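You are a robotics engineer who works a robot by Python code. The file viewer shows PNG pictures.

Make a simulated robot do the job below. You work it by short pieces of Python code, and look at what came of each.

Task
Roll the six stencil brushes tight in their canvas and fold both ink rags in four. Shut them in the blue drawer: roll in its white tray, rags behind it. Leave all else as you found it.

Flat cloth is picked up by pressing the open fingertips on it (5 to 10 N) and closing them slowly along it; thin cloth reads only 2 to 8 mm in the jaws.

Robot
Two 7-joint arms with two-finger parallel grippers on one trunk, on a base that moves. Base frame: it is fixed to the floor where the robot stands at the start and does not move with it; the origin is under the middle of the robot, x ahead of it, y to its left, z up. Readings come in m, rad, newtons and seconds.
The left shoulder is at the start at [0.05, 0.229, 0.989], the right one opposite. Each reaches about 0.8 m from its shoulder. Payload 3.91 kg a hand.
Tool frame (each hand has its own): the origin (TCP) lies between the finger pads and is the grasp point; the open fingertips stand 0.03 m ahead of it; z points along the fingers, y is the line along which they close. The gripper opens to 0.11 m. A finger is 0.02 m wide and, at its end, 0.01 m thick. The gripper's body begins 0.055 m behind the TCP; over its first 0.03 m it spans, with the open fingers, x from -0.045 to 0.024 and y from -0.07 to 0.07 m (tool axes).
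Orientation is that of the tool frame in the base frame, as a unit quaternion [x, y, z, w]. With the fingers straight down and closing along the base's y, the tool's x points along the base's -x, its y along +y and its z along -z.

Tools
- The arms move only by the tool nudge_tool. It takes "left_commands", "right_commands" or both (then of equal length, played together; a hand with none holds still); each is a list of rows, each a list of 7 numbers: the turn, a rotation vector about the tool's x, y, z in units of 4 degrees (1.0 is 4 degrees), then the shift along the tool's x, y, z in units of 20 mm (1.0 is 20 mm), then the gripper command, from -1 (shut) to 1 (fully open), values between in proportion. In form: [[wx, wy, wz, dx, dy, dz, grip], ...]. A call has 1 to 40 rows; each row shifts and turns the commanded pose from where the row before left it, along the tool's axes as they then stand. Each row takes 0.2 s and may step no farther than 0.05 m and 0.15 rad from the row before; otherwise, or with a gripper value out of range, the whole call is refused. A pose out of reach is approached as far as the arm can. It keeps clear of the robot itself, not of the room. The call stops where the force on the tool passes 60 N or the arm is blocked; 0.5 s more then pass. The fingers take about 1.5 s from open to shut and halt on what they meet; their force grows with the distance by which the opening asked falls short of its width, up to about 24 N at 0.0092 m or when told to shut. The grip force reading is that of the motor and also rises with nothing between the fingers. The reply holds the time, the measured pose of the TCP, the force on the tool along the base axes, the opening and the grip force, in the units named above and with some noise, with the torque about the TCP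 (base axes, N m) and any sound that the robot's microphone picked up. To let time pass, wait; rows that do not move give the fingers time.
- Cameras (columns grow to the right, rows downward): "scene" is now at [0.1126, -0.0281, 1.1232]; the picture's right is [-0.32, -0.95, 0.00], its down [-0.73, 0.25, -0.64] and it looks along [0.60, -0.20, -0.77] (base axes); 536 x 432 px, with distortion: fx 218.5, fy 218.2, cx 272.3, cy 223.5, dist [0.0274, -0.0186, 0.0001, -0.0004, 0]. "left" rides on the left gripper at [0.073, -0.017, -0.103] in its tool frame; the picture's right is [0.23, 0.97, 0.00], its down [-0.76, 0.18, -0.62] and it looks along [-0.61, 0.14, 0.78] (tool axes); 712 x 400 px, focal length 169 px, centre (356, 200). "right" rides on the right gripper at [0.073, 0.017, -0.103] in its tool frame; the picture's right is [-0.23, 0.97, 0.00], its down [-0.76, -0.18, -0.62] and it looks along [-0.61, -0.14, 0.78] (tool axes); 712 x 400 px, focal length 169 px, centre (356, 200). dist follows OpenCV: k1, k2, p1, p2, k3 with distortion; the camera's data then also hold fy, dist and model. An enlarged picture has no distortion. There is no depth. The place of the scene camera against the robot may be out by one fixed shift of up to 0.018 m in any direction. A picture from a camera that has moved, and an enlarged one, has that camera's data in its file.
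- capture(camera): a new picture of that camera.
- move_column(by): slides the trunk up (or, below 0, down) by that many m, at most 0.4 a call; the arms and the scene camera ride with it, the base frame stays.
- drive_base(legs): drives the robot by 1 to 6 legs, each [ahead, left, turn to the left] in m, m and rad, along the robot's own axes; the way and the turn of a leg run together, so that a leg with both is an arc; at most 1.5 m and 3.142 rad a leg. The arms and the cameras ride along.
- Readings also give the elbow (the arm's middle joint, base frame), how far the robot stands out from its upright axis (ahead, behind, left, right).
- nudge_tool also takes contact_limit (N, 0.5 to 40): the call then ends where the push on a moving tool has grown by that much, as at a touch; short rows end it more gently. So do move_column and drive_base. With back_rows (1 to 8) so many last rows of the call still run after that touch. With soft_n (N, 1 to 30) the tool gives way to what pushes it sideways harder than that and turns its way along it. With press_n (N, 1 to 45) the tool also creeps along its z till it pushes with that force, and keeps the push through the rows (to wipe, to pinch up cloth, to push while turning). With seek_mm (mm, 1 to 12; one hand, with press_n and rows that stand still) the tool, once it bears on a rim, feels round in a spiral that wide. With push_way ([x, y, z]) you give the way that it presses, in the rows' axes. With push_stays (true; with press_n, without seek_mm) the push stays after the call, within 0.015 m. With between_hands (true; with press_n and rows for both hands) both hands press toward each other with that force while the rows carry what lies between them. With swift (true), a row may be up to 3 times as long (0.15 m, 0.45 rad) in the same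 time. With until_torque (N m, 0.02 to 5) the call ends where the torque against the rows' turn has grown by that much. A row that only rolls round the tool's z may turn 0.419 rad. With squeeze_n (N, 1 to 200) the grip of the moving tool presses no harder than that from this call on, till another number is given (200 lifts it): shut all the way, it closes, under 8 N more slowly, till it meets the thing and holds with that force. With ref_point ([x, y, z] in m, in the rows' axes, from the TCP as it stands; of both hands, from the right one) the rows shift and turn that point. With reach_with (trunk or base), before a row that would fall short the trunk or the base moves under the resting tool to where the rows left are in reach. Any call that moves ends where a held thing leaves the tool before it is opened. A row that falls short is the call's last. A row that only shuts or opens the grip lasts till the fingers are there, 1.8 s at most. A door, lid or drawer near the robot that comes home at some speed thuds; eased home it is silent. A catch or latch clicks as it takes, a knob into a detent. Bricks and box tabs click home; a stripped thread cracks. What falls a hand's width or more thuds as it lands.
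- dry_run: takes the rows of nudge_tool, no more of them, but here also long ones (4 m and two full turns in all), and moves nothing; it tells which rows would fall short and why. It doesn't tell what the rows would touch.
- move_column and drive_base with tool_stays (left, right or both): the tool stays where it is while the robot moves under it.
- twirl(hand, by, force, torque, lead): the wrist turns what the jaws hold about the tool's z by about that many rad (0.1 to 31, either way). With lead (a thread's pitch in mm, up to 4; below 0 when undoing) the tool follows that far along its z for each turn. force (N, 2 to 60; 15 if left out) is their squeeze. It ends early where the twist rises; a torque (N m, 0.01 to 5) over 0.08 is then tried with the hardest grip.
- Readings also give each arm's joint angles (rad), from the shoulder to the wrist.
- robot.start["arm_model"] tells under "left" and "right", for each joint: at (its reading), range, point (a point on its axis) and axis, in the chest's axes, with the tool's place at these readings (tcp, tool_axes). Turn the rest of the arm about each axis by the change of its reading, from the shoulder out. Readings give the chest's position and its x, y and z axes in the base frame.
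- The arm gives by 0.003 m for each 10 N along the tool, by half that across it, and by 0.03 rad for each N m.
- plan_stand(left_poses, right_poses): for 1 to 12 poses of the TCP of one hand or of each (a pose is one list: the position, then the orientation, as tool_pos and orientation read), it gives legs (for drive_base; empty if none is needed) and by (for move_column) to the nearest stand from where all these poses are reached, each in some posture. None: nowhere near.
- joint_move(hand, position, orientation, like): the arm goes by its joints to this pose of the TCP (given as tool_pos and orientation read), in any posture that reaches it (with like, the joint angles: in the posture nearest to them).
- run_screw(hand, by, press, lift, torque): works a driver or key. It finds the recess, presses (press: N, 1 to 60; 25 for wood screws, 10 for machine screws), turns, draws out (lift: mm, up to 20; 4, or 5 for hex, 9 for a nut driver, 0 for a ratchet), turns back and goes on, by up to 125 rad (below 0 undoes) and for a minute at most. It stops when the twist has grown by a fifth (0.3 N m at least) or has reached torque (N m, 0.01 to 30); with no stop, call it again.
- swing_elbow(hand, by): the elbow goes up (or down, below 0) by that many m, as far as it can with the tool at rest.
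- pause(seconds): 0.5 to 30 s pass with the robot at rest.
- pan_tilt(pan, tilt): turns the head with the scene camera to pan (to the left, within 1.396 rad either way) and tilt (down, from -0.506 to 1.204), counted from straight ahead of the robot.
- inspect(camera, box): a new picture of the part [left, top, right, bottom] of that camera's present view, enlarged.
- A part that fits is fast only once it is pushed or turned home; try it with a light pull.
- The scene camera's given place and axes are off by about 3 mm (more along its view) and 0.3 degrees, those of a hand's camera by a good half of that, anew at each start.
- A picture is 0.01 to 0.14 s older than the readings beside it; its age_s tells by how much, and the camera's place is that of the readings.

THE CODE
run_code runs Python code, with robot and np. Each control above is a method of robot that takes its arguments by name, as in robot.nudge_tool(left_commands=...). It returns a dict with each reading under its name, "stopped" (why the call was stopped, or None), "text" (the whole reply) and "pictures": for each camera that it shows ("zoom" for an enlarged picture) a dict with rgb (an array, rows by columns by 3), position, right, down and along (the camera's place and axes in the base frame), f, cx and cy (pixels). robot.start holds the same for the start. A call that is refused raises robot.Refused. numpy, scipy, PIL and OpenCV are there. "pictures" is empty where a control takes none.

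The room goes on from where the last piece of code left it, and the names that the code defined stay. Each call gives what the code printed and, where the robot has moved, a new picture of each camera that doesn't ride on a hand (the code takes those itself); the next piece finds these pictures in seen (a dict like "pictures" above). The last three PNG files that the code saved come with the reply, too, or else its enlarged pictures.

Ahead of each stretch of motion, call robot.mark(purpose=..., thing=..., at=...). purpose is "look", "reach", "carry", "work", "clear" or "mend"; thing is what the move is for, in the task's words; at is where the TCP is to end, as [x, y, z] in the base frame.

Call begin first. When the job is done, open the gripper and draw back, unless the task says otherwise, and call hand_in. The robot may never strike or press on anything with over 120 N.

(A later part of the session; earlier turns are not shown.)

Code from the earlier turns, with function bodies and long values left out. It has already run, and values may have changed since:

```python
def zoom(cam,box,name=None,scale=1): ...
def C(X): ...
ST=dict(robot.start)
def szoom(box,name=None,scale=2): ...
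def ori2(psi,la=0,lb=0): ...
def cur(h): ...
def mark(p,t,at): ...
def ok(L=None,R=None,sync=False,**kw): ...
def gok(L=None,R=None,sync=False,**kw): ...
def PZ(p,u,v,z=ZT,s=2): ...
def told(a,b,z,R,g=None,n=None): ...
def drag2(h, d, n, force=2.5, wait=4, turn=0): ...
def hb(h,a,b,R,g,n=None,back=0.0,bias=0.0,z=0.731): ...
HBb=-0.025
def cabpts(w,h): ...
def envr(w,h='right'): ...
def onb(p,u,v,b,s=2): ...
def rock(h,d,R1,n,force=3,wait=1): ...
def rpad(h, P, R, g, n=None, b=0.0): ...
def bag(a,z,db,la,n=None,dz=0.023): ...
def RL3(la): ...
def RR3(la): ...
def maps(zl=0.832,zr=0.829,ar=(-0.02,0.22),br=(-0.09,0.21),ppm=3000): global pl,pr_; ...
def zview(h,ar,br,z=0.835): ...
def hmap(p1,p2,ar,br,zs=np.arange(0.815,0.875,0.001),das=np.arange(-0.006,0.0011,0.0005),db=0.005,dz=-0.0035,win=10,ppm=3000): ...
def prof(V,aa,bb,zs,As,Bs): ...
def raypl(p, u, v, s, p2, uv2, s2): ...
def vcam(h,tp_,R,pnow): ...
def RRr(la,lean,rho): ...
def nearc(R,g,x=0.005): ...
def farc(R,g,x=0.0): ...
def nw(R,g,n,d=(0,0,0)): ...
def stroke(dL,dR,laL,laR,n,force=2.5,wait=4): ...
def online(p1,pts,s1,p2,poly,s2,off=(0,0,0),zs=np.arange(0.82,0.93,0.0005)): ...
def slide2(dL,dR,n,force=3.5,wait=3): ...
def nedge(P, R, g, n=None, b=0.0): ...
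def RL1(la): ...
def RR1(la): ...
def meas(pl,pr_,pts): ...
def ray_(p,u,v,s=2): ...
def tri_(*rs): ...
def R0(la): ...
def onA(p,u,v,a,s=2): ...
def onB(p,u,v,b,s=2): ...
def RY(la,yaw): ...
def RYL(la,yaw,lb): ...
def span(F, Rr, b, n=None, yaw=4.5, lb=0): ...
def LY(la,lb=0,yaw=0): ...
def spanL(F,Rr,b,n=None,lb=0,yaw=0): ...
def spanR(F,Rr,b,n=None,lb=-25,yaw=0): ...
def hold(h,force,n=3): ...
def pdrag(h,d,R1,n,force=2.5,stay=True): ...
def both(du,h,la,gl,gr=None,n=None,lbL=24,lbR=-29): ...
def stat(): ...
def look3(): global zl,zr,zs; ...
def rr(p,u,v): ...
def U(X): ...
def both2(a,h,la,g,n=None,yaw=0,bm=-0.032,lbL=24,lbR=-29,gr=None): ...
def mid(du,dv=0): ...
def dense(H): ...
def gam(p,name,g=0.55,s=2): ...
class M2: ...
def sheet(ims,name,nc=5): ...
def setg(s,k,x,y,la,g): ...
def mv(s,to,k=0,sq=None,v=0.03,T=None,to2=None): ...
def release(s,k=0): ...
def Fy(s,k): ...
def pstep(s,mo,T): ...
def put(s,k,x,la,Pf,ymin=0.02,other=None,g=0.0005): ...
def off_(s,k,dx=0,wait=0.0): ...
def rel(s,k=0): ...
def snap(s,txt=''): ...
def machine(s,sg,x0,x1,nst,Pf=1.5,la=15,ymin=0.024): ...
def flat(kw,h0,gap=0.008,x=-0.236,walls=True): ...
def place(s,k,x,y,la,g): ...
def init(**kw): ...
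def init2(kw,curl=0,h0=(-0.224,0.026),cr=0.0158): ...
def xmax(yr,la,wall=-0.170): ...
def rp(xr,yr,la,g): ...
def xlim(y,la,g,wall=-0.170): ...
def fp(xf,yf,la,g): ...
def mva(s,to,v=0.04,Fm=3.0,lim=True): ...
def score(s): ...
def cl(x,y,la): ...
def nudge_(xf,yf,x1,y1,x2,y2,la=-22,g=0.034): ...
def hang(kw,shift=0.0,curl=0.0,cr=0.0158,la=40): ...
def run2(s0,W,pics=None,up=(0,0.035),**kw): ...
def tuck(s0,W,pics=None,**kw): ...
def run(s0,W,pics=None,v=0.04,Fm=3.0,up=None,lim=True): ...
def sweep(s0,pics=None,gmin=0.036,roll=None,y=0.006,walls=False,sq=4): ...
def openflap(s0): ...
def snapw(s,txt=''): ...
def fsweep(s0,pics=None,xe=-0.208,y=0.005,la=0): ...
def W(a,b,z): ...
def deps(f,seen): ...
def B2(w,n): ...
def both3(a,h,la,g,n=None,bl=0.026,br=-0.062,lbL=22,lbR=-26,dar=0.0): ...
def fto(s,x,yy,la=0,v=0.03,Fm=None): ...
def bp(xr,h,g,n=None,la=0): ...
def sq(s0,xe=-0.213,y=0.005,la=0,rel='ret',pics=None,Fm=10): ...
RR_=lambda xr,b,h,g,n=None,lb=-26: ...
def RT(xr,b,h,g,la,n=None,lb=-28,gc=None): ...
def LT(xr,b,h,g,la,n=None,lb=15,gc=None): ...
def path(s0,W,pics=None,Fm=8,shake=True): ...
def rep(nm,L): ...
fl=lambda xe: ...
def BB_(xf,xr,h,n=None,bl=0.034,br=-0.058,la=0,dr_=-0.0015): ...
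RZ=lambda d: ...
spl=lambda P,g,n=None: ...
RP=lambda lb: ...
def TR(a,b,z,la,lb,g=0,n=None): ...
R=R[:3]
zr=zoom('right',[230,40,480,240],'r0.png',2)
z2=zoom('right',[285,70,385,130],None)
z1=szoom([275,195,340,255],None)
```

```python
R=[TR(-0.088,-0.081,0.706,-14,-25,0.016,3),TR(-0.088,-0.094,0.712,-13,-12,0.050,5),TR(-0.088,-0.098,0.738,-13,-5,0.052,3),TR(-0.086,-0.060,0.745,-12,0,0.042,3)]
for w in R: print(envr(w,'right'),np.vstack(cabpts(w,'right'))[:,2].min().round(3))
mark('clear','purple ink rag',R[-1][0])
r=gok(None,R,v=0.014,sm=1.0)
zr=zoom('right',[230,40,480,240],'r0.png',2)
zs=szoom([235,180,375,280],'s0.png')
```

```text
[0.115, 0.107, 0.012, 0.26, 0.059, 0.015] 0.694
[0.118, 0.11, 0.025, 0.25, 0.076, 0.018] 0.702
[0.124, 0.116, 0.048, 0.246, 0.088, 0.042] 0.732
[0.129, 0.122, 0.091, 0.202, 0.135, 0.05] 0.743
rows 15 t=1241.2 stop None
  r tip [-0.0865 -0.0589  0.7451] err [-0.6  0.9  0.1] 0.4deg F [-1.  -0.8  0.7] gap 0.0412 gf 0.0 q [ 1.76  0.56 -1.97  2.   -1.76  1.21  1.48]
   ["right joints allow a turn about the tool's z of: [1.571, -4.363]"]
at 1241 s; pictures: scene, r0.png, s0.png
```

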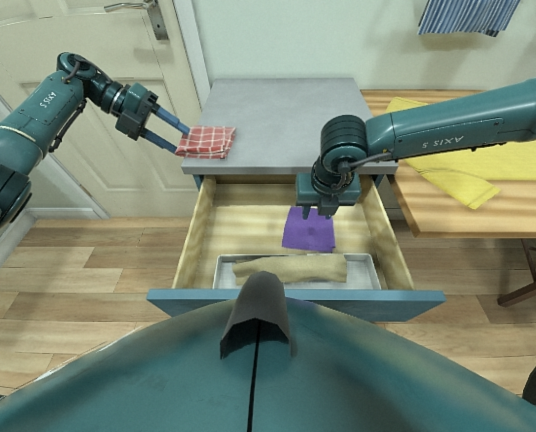

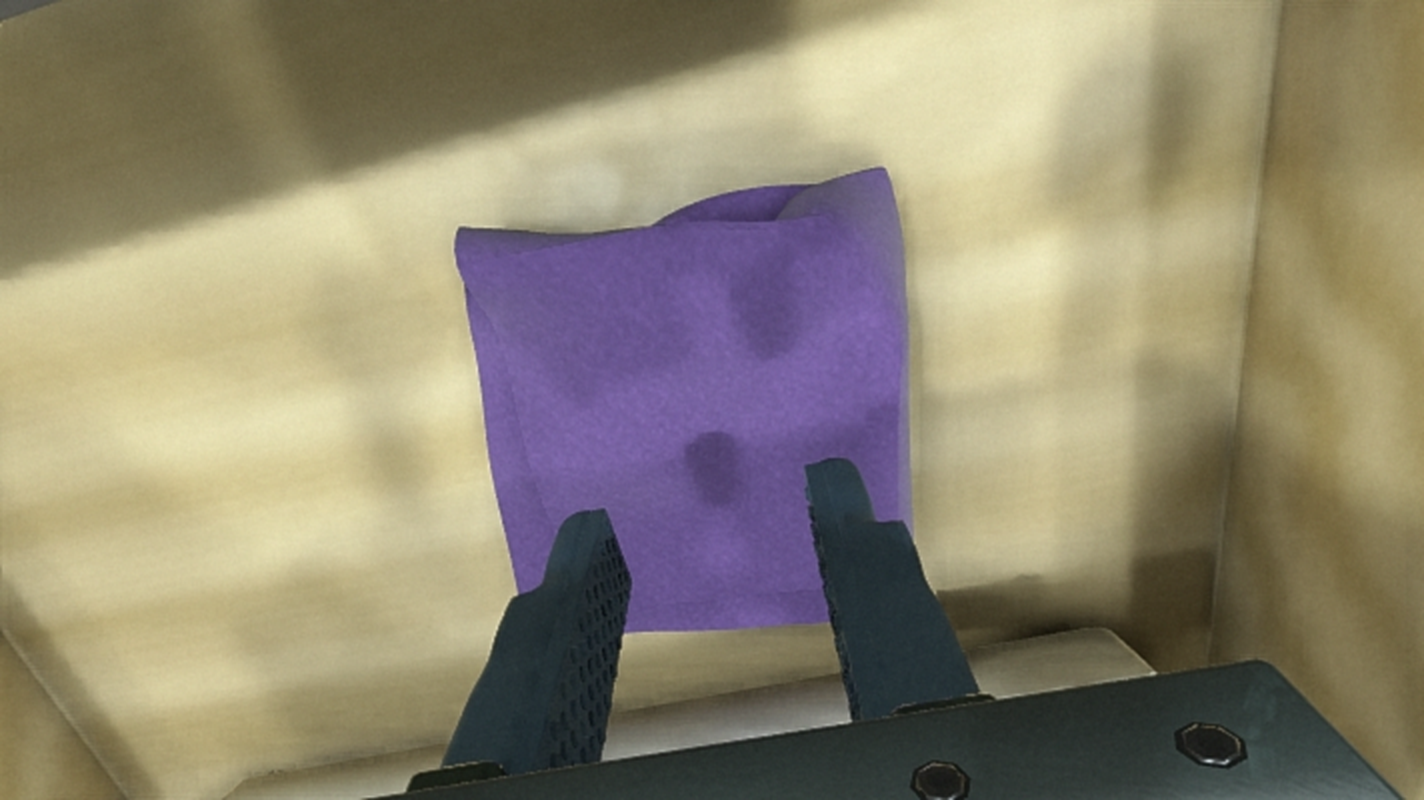

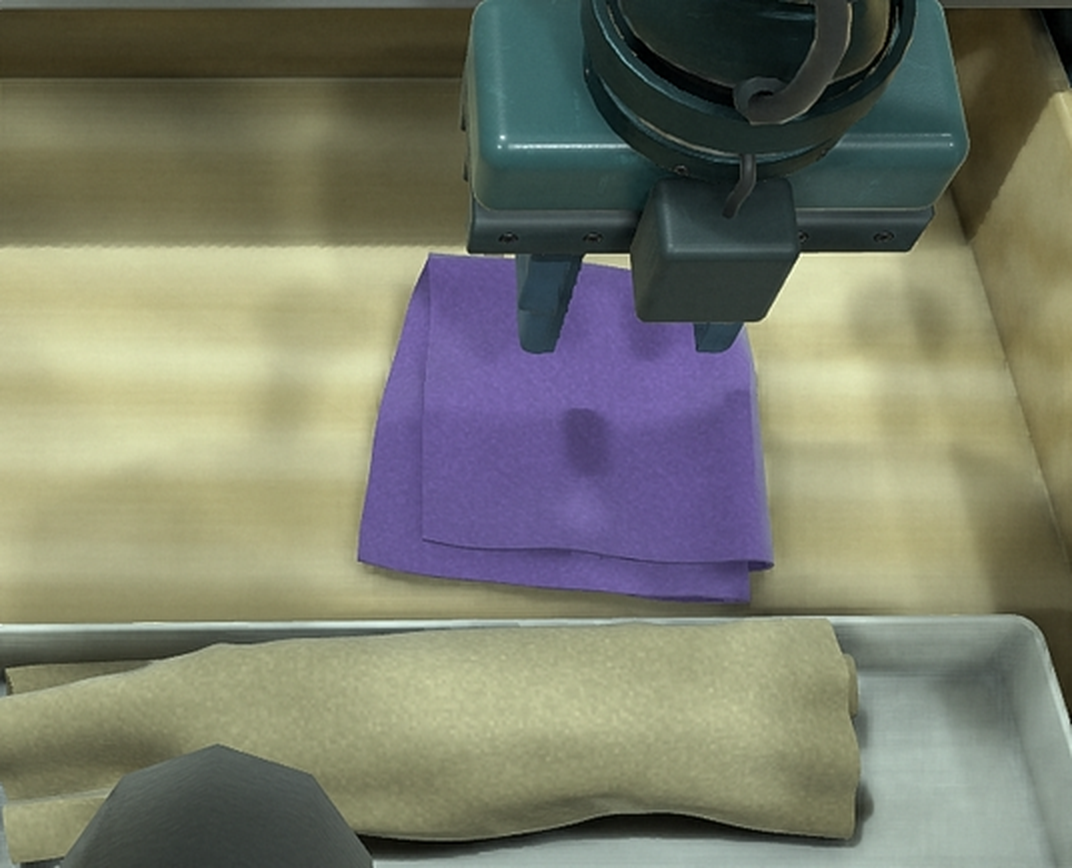

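```python
z2=zoom('right',[300,70,410,205],None)
z1=szoom([275,200,340,255],None)
best=None
for db in (0.003,0.005,0.007):
    o=hmap(z1,z2,(-0.16,-0.005),(-0.115,0.025),zs=np.arange(0.688,0.73,0.001),das=np.arange(-0.005,0.0051,0.001),db=db,dz=-0.0035,win=9,ppm=2000)
    print(db,o[0],o[1])
    if best is None or o[0]>best[0]: best=o
sc,da,V,aa,bb,zz=best
prof(V,aa,bb,zz,np.arange(-0.14,-0.019,0.01),[0.01,0.0,-0.01,-0.02,-0.03,-0.04,-0.055,-0.07,-0.085])
gam(z2,'r1.png',0.7,2)
```

```text
0.003 0.5811605 0.005
0.005 0.6407304 0.005
0.007 0.576629 0.001
a\b       0.010     0.000    -0.010    -0.020    -0.030    -0.040    -0.055    -0.070    -0.085
-0.140  0.700(4)  0.699(6)  0.699(5)  0.700(5)  0.712(5)  0.688(6)  0.690(5)  0.692(7)  0.717(4) 
-0.130  0.724(2)  0.699(3)  0.710(4)  0.710(3)  0.711(4)  0.713(4)  0.693(3)  0.693(6)  0.716(3) 
-0.120  0.705(3)  0.706(3)  0.729(2)  0.688(0)  0.695(0)  0.693(3)  0.694(8)  0.692(5)  0.725(3) 
-0.110  0.690(3)  0.730(0)  0.730(5)  0.729(2)  0.729(2)  0.692(3)  0.692(9)  0.692(6)  0.719(2) 
-0.100  0.690(9)  0.692(3)  0.730(2)  0.707(2)  0.715(1)  0.692(4)  0.692(9)  0.692(8)  0.724(2) 
-0.090  0.690(9)  0.691(7)  0.722(4)  0.710(4)  0.711(3)  0.697(6)  0.696(9)  0.694(8)  0.709(3) 
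-0.080  0.689(9)  0.690(7)  0.699(5)  0.699(4)  0.700(5)  0.700(8)  0.697(9)  0.696(9)  0.698(7) 
-0.070  0.688(9)  0.688(7)  0.699(5)  0.700(7)  0.702(7)  0.702(5)  0.697(7)  0.697(6)  0.703(8) 
-0.060  0.688(9)  0.689(8)  0.698(5)  0.701(8)  0.702(6)  0.703(5)  0.704(0)  0.704(7)  0.702(7) 
-0.050  0.688(9)  0.688(8)  0.693(4)  0.701(7)  0.704(2)  0.706(2)  0.727(0)  0.730(4)  0.719(5) 
-0.040  0.688(8)  0.688(8)  0.688(6)  0.701(6)  0.715(2)  0.692(2)  0.689(1)  0.720(2)  0.703(0) 
-0.030  0.688(6)  0.688(7)  0.702(7)  0.703(5)  0.715(4)  0.716(3)  0.728(4)  0.728(4)  0.730(4) 
-0.020  0.688(5)  0.702(5)  0.703(6)  0.703(5)  0.721(3)  0.720(3)  0.720(6)  0.724(7)  0.729(7)
at 1241 s; pictures: r1.png
```

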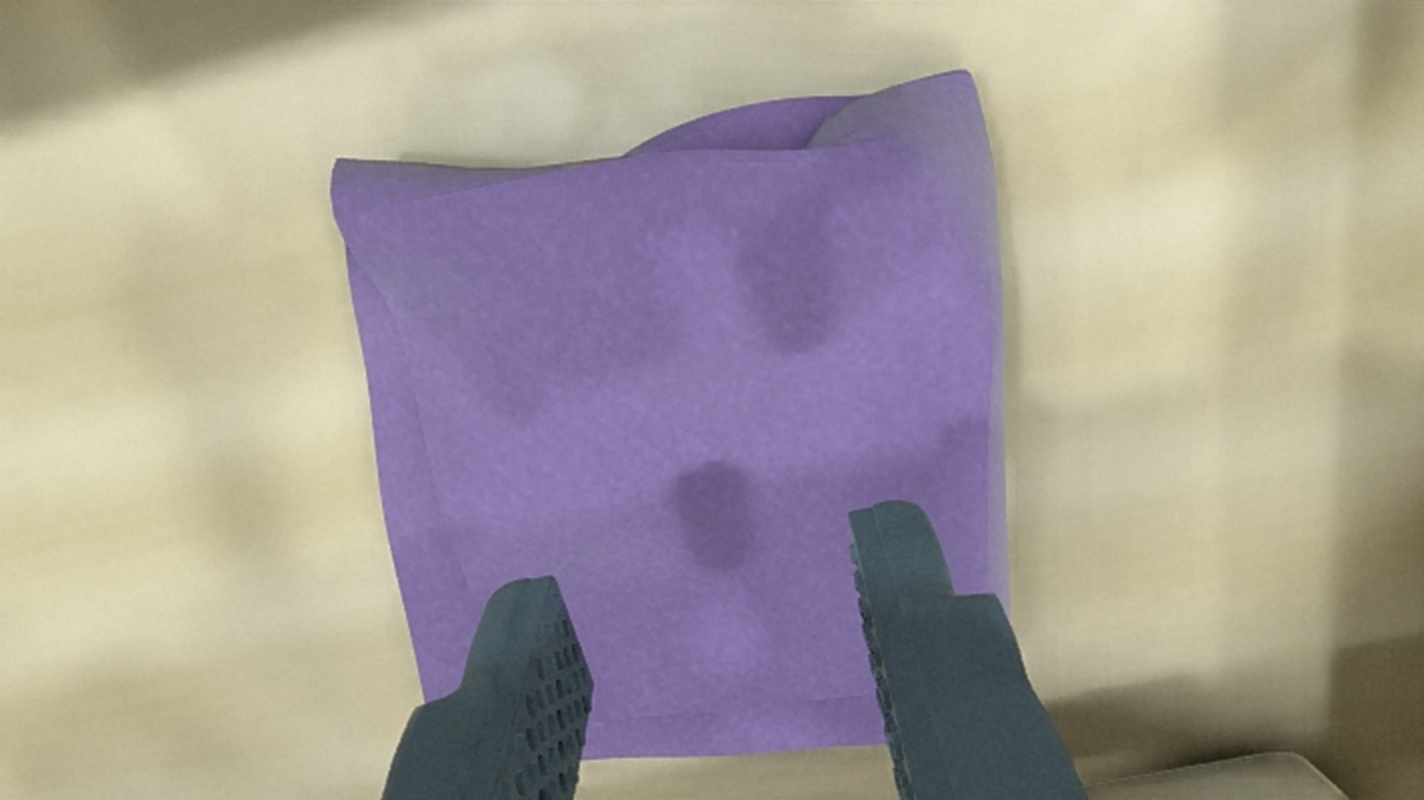

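```python
w=TR(-0.098,-0.064,0.697,-12,0,0.030,5)
we=TR(-0.096,-0.126,0.690,-12,0,0.030)
print(envr(w,'right'),envr(we,'right'))
mark('carry','purple ink rag',we[0])
r=gok(None,[w],sm=0.8)
drag2('right',(0.002,-0.062,0),8,force=2.0,wait=3)
zr=zoom('right',[230,40,480,240],'r0.png',2)
zs=szoom([255,180,395,280],'s0.png')
```

```text
[0.107, 0.099, 0.071, 0.199, 0.126, 0.027] [0.108, 0.099, 0.009, 0.261, 0.064, 0.025]
rows 6 t=1242.8 stop None
  r tip [-0.0979 -0.0644  0.6967] err [ 0.1 -0.4 -0.2] 0.2deg F [-1.  -0.4  0.9] gap 0.0311 gf 0.2 q [ 1.68  0.55 -2.04  2.   -1.89  1.14  1.55]
   ["right joints allow a turn about the tool's z of: [1.571, -4.538]"]
None tip [-0.0964 -0.1269  0.6937] F [-1.  -0.3  0.8]
at 1246 s; pictures: scene, r0.png, s0.png
```

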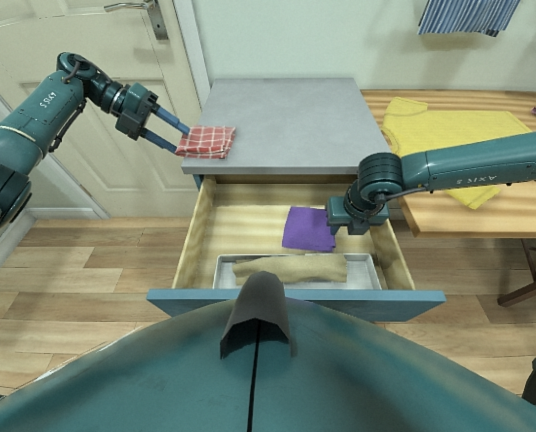

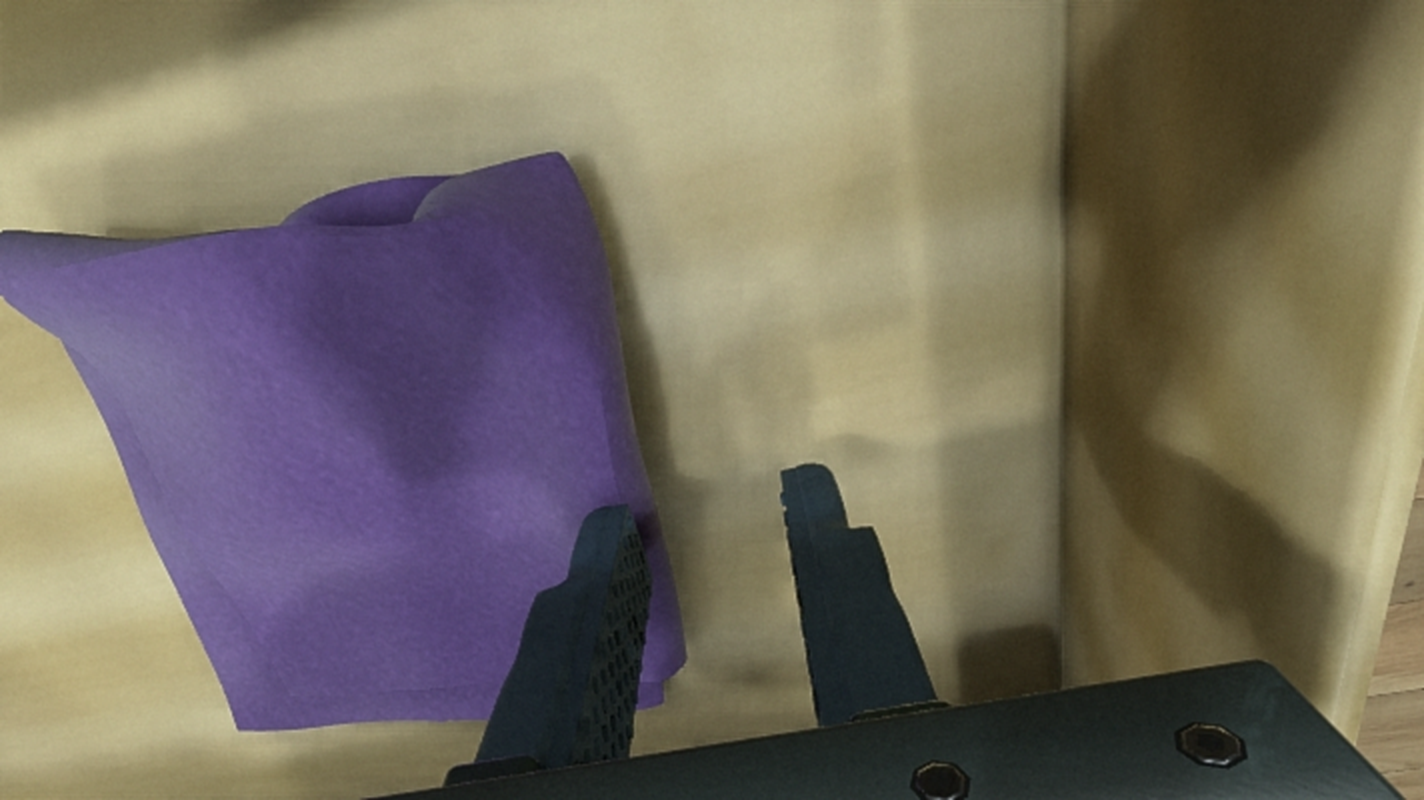

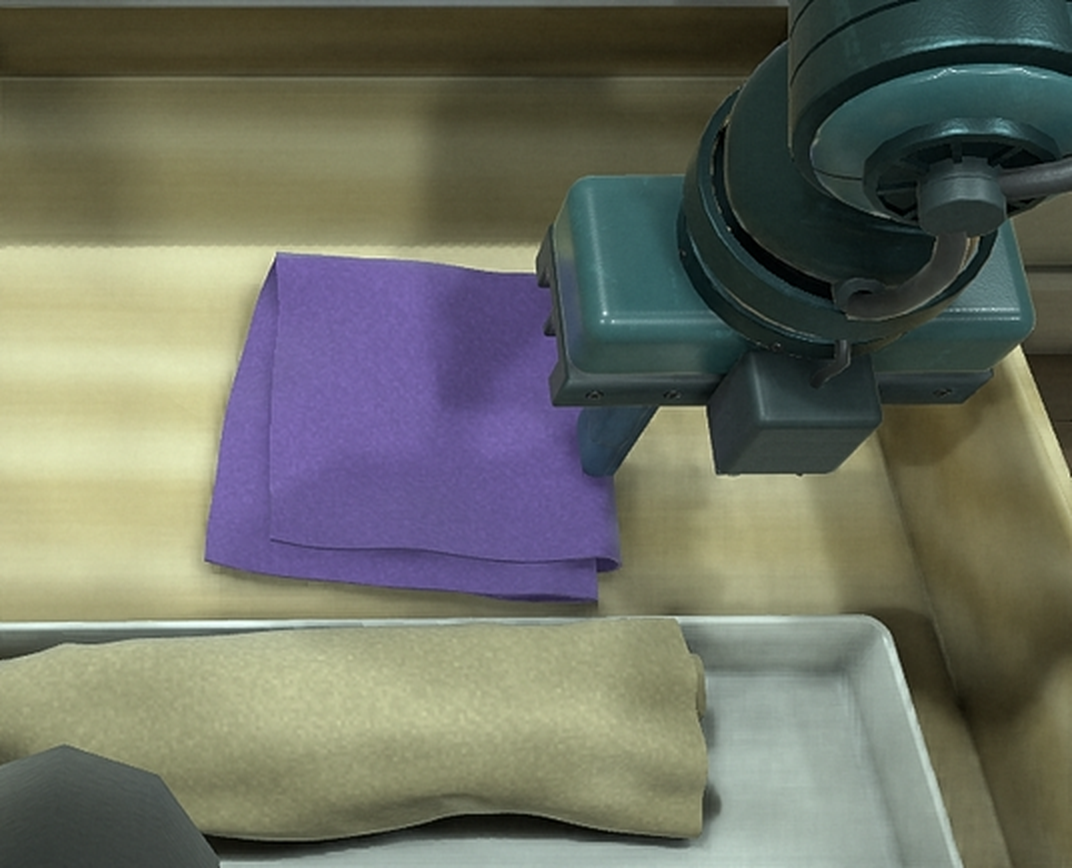

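```python
mark('mend','purple ink rag',TR(-0.098,-0.064,0.690,-12,0)[0])
r=gok(None,[TR(-0.097,-0.120,0.712,-12,0,0.030,2),TR(-0.098,-0.070,0.712,-12,0,0.030,3),TR(-0.098,-0.064,0.6905,-12,0,0.030,3)],sm=0.8)
hold('right',4.0,n=4)
```

```text
rows 9 t=1247.8 stop None
  r tip [-0.0974 -0.0632  0.691 ] err [0.9 0.8 0.6] 0.6deg F [-1.1 -0.5  1. ] gap 0.0311 gf 0.0 q [ 1.66  0.54 -2.03  1.99 -1.89  1.14  1.55]
   ["right joints allow a turn about the tool's z of: [1.571, -4.538]"]
None tip [-0.0976 -0.0636  0.688 ] F [-1.1 -0.5  0.8]
at 1249 s; pictures: scene
```

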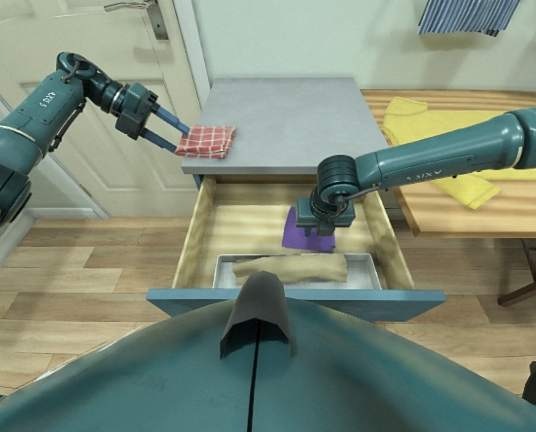

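```python
hold('right',4.0,n=5)
```

```text
None tip [-0.098  -0.0636  0.6839] F [-1.1 -0.6  1. ]
at 1251 s; pictures: scene
```

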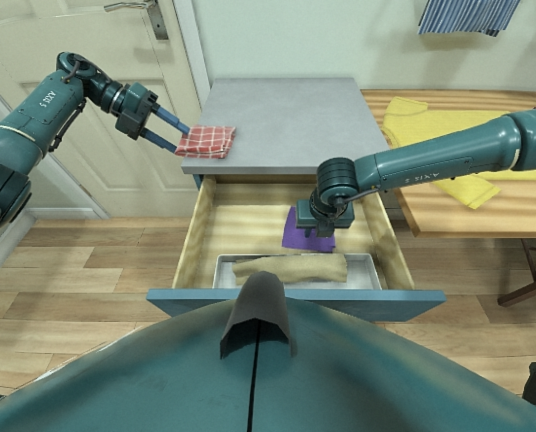

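```python
r=gok(None,[TR(-0.098,-0.064,0.672,-12,0,0.030,8)],sm=0.5,contact_limit=2.5)
zr=zoom('right',[230,40,480,240],'r0.png',2)
```

```text
rows 9 t=1252.1 stop stopped in row 5 (right hand): the force on the tool changed by as much as was asked; the commanded pose now lies on the row's line, as far along as the tool got
  r tip [-0.0979 -0.0633  0.6811] err [0.1 0.9 9.1] 0.4deg F [-1.2 -0.6  2.3] gap 0.0302 gf 0.1 q [ 1.64  0.53 -2.04  1.98 -1.93  1.14  1.56]
   ["right joints allow a turn about the tool's z of: [1.571, -4.712]", "stopped in row 5 (right hand): the force on the tool changed by as much as was asked; the commanded pose now lies on the row's line, as far along as the tool got"]
at 1252 s; pictures: scene, r0.png
```

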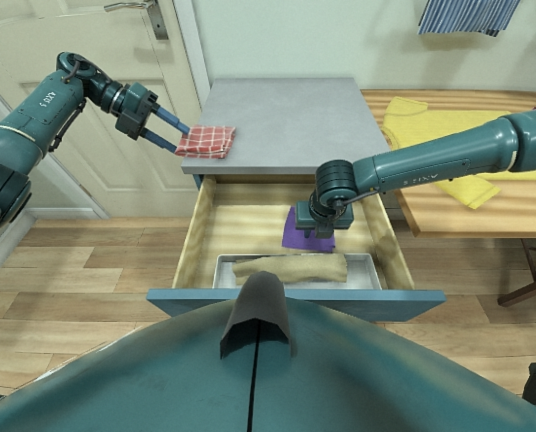

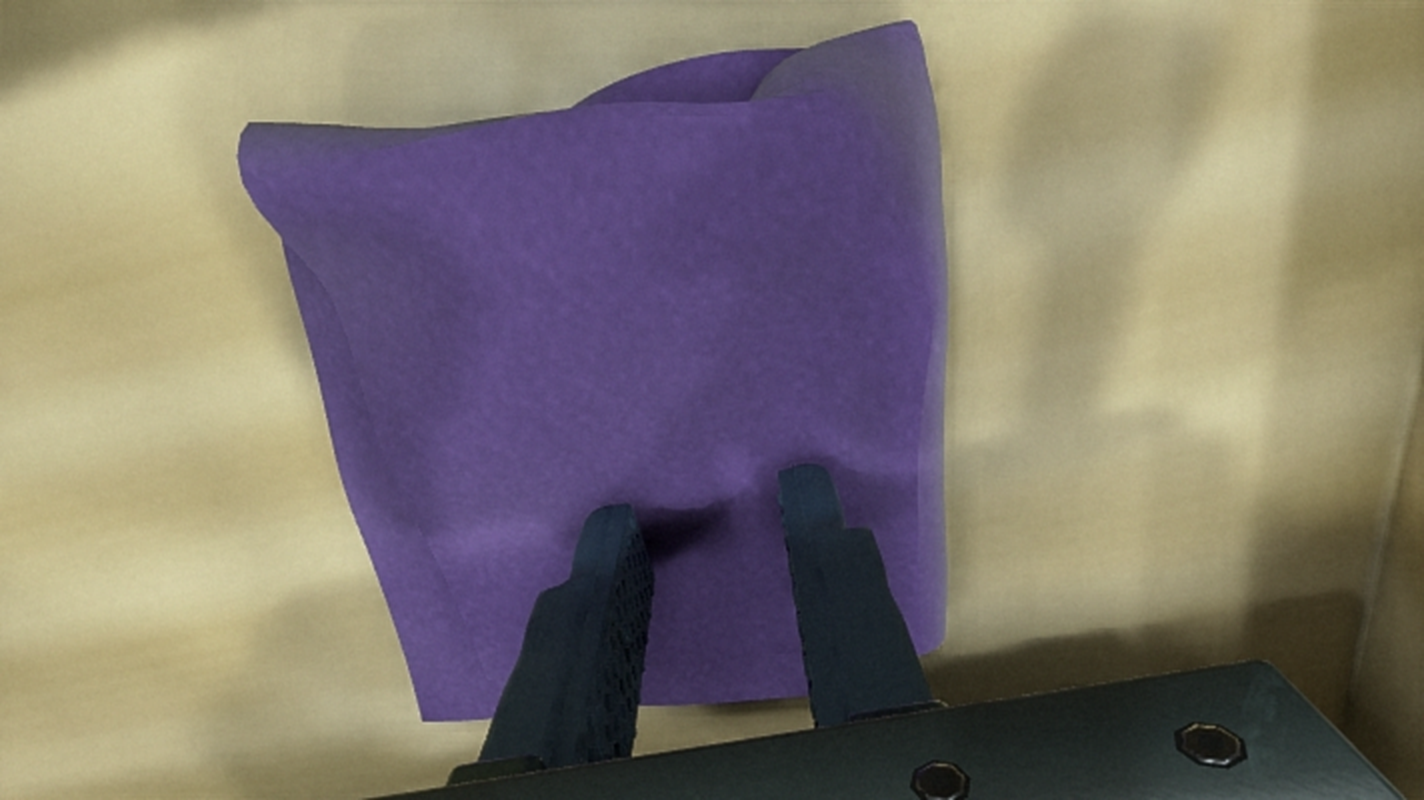

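```python
mark('carry','purple ink rag',TR(-0.096,-0.120,0.681,-12,0)[0])
drag2('right',(0.002,-0.056,0),8,force=3.0,wait=1)
zrA=zoom('right',[250,50,470,230],'r0.png',2)
zs=szoom([255,180,395,280],'s0.png')
```

```text
None tip [-0.096  -0.119   0.6808] F [-1.2  0.5  3.5]
at 1254 s; pictures: scene, r0.png, s0.png
```

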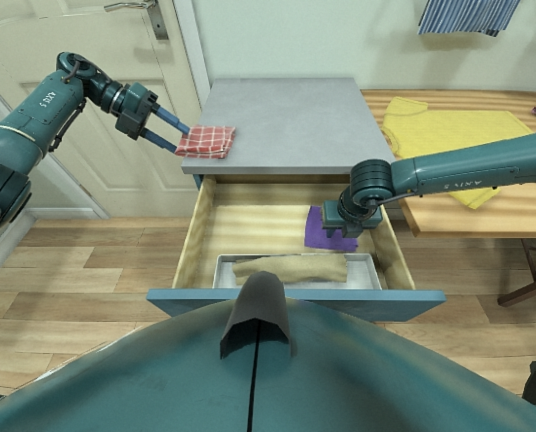

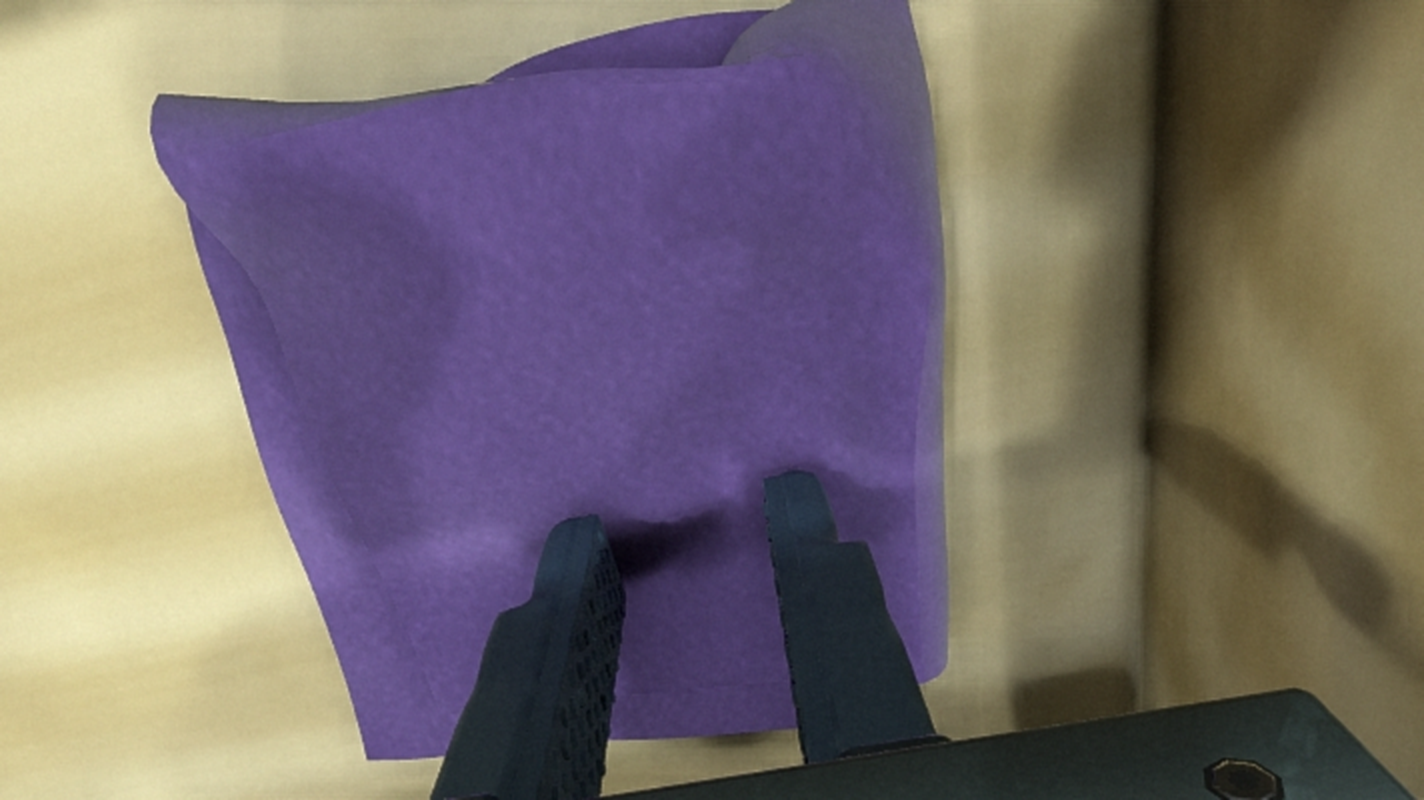

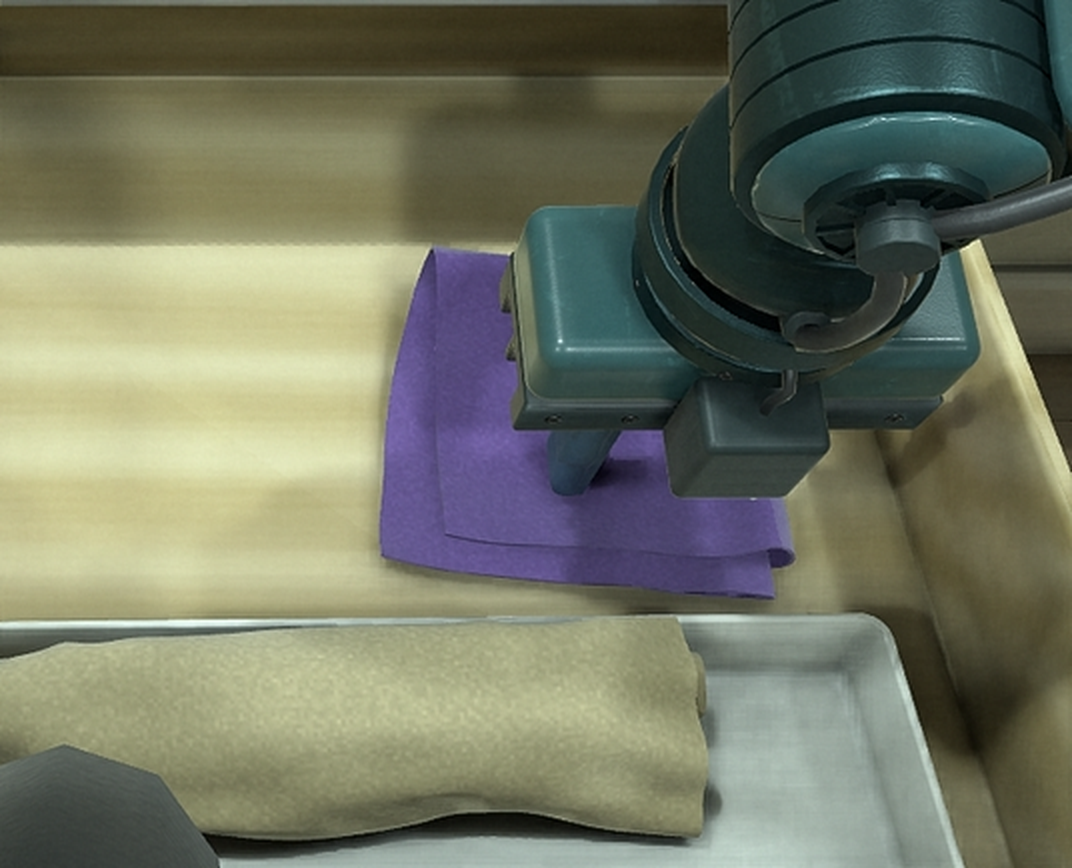

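```python
R=[TR(-0.096,-0.119,0.700,-12,0,0.030,2),TR(-0.090,-0.112,0.735,-10,0,0.034,3)]
mark('clear','purple ink rag',R[-1][0])
r=gok(None,R,sm=0.8)
zrB=zoom('right',[295,75,415,200],None)
zsB=szoom([297,200,362,255],None)
gam(zrB,'r0.png',0.7,2);gam(zsB,'s0.png',0.7,2)
best=None
for db in (0.003,0.0045,0.006,0.0075):
    o=hmap(zsB,zrB,(-0.15,0.0),(-0.175,-0.035),zs=np.arange(0.672,0.725,0.001),das=np.arange(-0.006,0.0031,0.001),db=db,dz=-0.0035,win=9,ppm=2000)
    print(db,o[0],o[1])
    if best is None or o[0]>best[0]: best=o
sc,da,V,aa,bb,zz=best
prof(V,aa,bb,zz,np.arange(-0.13,-0.009,0.01),[-0.04,-0.05,-0.06,-0.07,-0.08,-0.09,-0.10,-0.11,-0.125,-0.14])
```

```text
rows 6 t=1255.7 stop None
  r tip [-0.0894 -0.1127  0.7343] err [ 0.6 -0.7 -0.7] 0.2deg F [-1.1 -0.3  0.7] gap 0.0332 gf 0.1 q [ 1.75  0.72 -2.    2.04 -1.76  1.2   1.35]
   ["right joints allow a turn about the tool's z of: [1.571, -4.363]"]
0.003 0.56979936 0.003000000000000001
0.0045 0.6076252 0.003000000000000001
0.006 0.62272245 0.002
0.0075 0.6183234 0.0
a\b      -0.040    -0.050    -0.060    -0.070    -0.080    -0.090    -0.100    -0.110    -0.125    -0.140
-0.130  0.682(3)  0.690(5)  0.690(6)  0.701(5)  0.702(5)  0.704(6)  0.705(6)  0.711(4)  0.706(6)  0.710(1) 
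-0.120  0.685(4)  0.673(2)  0.714(4)  0.700(3)  0.682(2)  0.703(3)  0.690(1)  0.690(7)  0.705(2)  0.674(0) 
-0.110  0.685(8)  0.687(3)  0.699(3)  0.705(2)  0.703(3)  0.698(2)  0.717(2)  0.688(8)  0.687(1)  0.720(3) 
-0.100  0.686(8)  0.687(9)  0.712(2)  0.724(4)  0.704(3)  0.699(2)  0.687(2)  0.687(9)  0.686(4)  0.707(3) 
-0.090  0.686(8)  0.687(9)  0.690(6)  0.689(3)  0.704(3)  0.704(3)  0.688(6)  0.688(9)  0.686(7)  0.704(6) 
-0.080  0.684(8)  0.685(8)  0.712(6)  0.692(7)  0.692(4)  0.692(6)  0.691(7)  0.690(9)  0.688(8)  0.690(6) 
-0.070  0.683(9)  0.684(8)  0.711(6)  0.694(7)  0.695(7)  0.696(8)  0.678(3)  0.688(5)  0.689(5)  0.692(8) 
-0.060  0.683(9)  0.684(8)  0.682(4)  0.695(6)  0.697(9)  0.697(7)  0.699(1)  0.687(7)  0.694(5)  0.692(8) 
-0.050  0.683(8)  0.685(8)  0.686(3)  0.696(6)  0.697(8)  0.700(4)  0.702(1)  0.687(3)  0.698(2)  0.692(6) 
-0.040  0.683(7)  0.685(7)  0.695(6)  0.697(8)  0.699(7)  0.701(3)  0.683(2)  0.680(3)  0.676(1)  0.703(3) 
-0.030  0.680(5)  0.697(7)  0.697(8)  0.699(7)  0.702(4)  0.677(1)  0.698(3)  0.705(2)  0.710(2)  0.693(2) 
-0.020  0.682(6)  0.698(5)  0.700(7)  0.699(6)  0.718(6)  0.721(7)  0.724(7)  0.706(5)  0.709(7)  0.713(4) 
-0.010  0.682(8)  0.711(5)  0.712(8)  0.715(7)  0.718(7)  0.720(8)  0.724(7)  0.680(7)  0.709(6)  0.692(4)
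at 1256 s; pictures: scene, r0.png, s0.png
```

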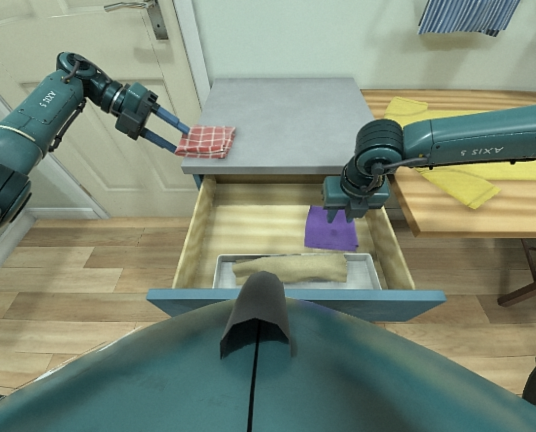

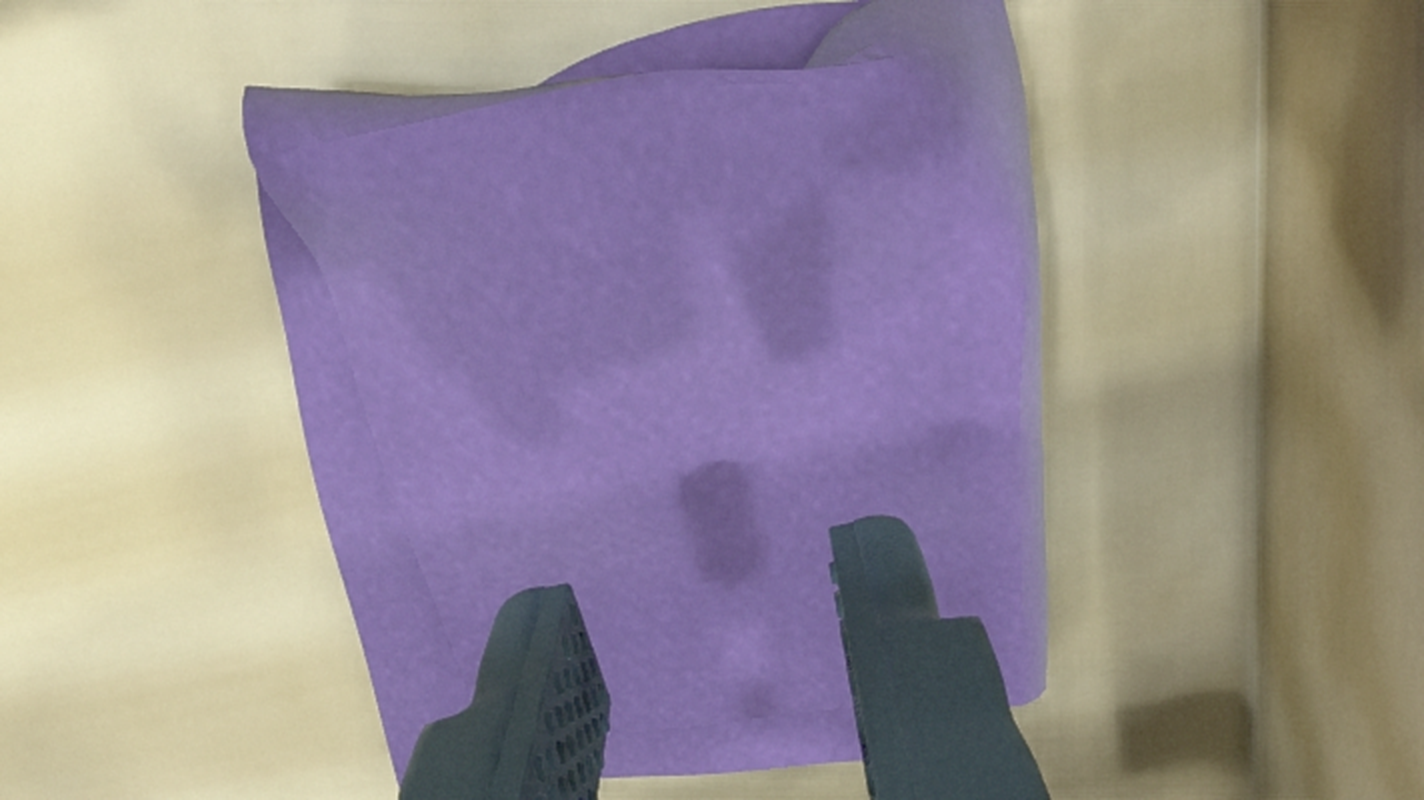

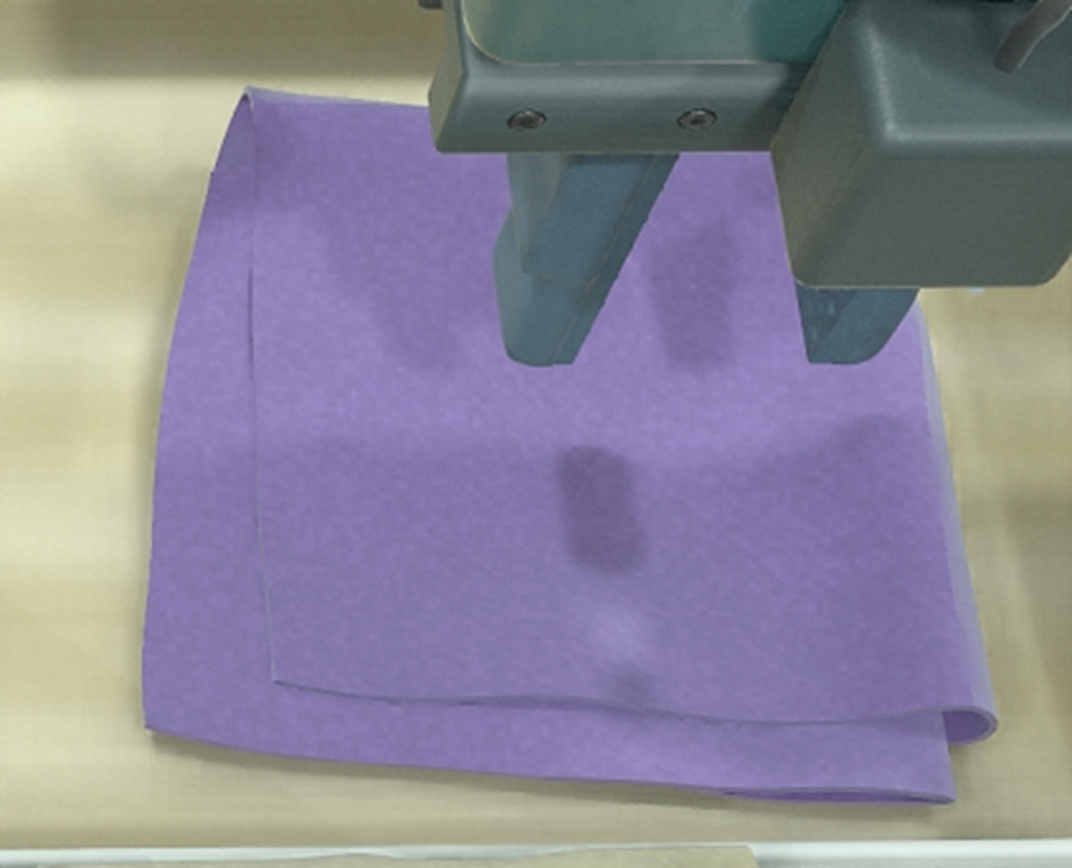

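```python
print(HBb, cur('right')[0], ST['right_joint angles'])
def hseq(b,lb=-25):
    RRb=lambda la: ori2(90,la,lb)
    W_=[told(-0.115,-0.118,0.80,ori2(20,-8,-6),0.04),told(-0.22,-0.10,0.86,ori2(60,-8,-18),0.04),told(-0.322,b-0.03,0.83,RRb(-10),0.036),hb('right',-0.3275,b,RRb(-10),0.036,back=0.03),hb('right',-0.3275,b,RRb(-10),0.036,back=-0.002)]
    S_=[hb('right',-0.034-x,b,RRb(la),0.0,back=-0.002) for x,la in ((0.225,-15),(0.13,-25),(0.0,-35))]
    return W_,S_
for b in (0.02,-0.01,-0.035):
    W_,S_=hseq(b)
    print(b,ok(None,W_+S_,v=0.049,w=0.145))
```

```text
-0.025 [ 0.3095 -0.221   0.7638] [1.752, 0.721, -1.995, 2.035, -1.763, 1.196, 1.351]
DRY: right hand would fall short: row 9, 10, 11, 12, 13, 14 (row 9: joint 4 at its end (1 is at the shoulder); short by 0.015 m and 0.07 rad; another posture of the arm reaches the last pose; with reach_with the robot looks for a place from which the rows are in reach)
0.02 False
DRY: right hand would fall short: row 9, 10, 11, 12, 13, 14 (row 9: joint 4 at its end (1 is at the shoulder); short by 0.014 m and 0.07 rad; another posture of the arm reaches the last pose; with reach_with the robot looks for a place from which the rows are in reach)
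-0.01 False
DRY: right hand would fall short: row 9, 10, 11, 12, 13, 14 (row 9: joint 4 at its end (1 is at the shoulder); short by 0.014 m and 0.07 rad; another posture of the arm reaches the last pose; with reach_with the robot looks for a place from which the rows are in reach)
-0.035 False
at 1256 s; pictures: scene
```

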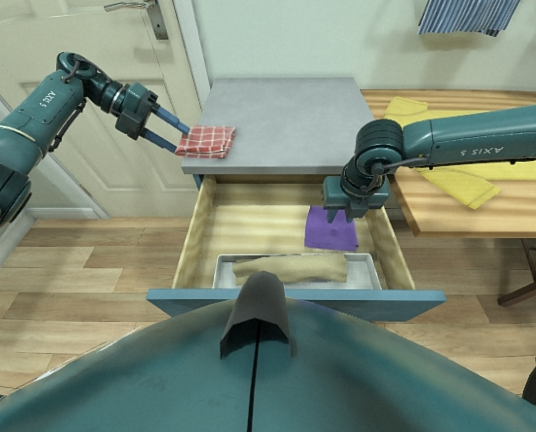

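```python
R=[TR(-0.095,-0.125,0.80,-10,-3,0.045),TR(-0.125,-0.21,0.875,-10,-10,0.06),TR(-0.15,-0.29,0.91,-10,-15,0.07)]
L=[spl((0.267,0.803),0.06,2),spl((0.2550,0.804),0.06,2),spl((0.2545,0.82),0.056,2),spl((0.2535,0.834),0.05,2),spl((0.243,0.8335),0.046,2)]
print([envr(w,'right') for w in R])
mark('reach','red ink rag',L[-1][0])
r=gok(L,R,sm=0.8)
zl=zoom('left',[240,40,490,240],'l0.png',2)
zs=szoom([140,105,250,185],'s0.png')
```

```text
[[0.144, 0.146, 0.049, 0.287, 0.098, 0.085], [0.16, 0.162, 0.098, 0.386, 0.081, 0.119], [0.169, 0.182, 0.15, 0.471, 0.111, 0.161]]
rows 11 t=1258.4 stop None
  l tip [0.0946 0.2275 0.8506] err [-0.2 -0.2  0.1] 0.4deg F [ 0.2 -0.   0.1] gap 0.0451 gf 0.2 q [ 1.3   0.52 -0.9   0.79 -1.3   1.61  0.23]
  r tip [-0.1505 -0.2894  0.91  ] err [-0.6  0.6 -0. ] 0.4deg F [-1.1 -0.3  0.6] gap 0.0683 gf 0.1 q [ 2.09  1.51 -1.73  2.1  -1.24  1.57  0.62]
   ["left joints allow a turn about the tool's z of: [3.142, -2.793]", "right joints allow a turn about the tool's z of: [2.269, -3.491]"]
at 1259 s; pictures: scene, l0.png, s0.png
```

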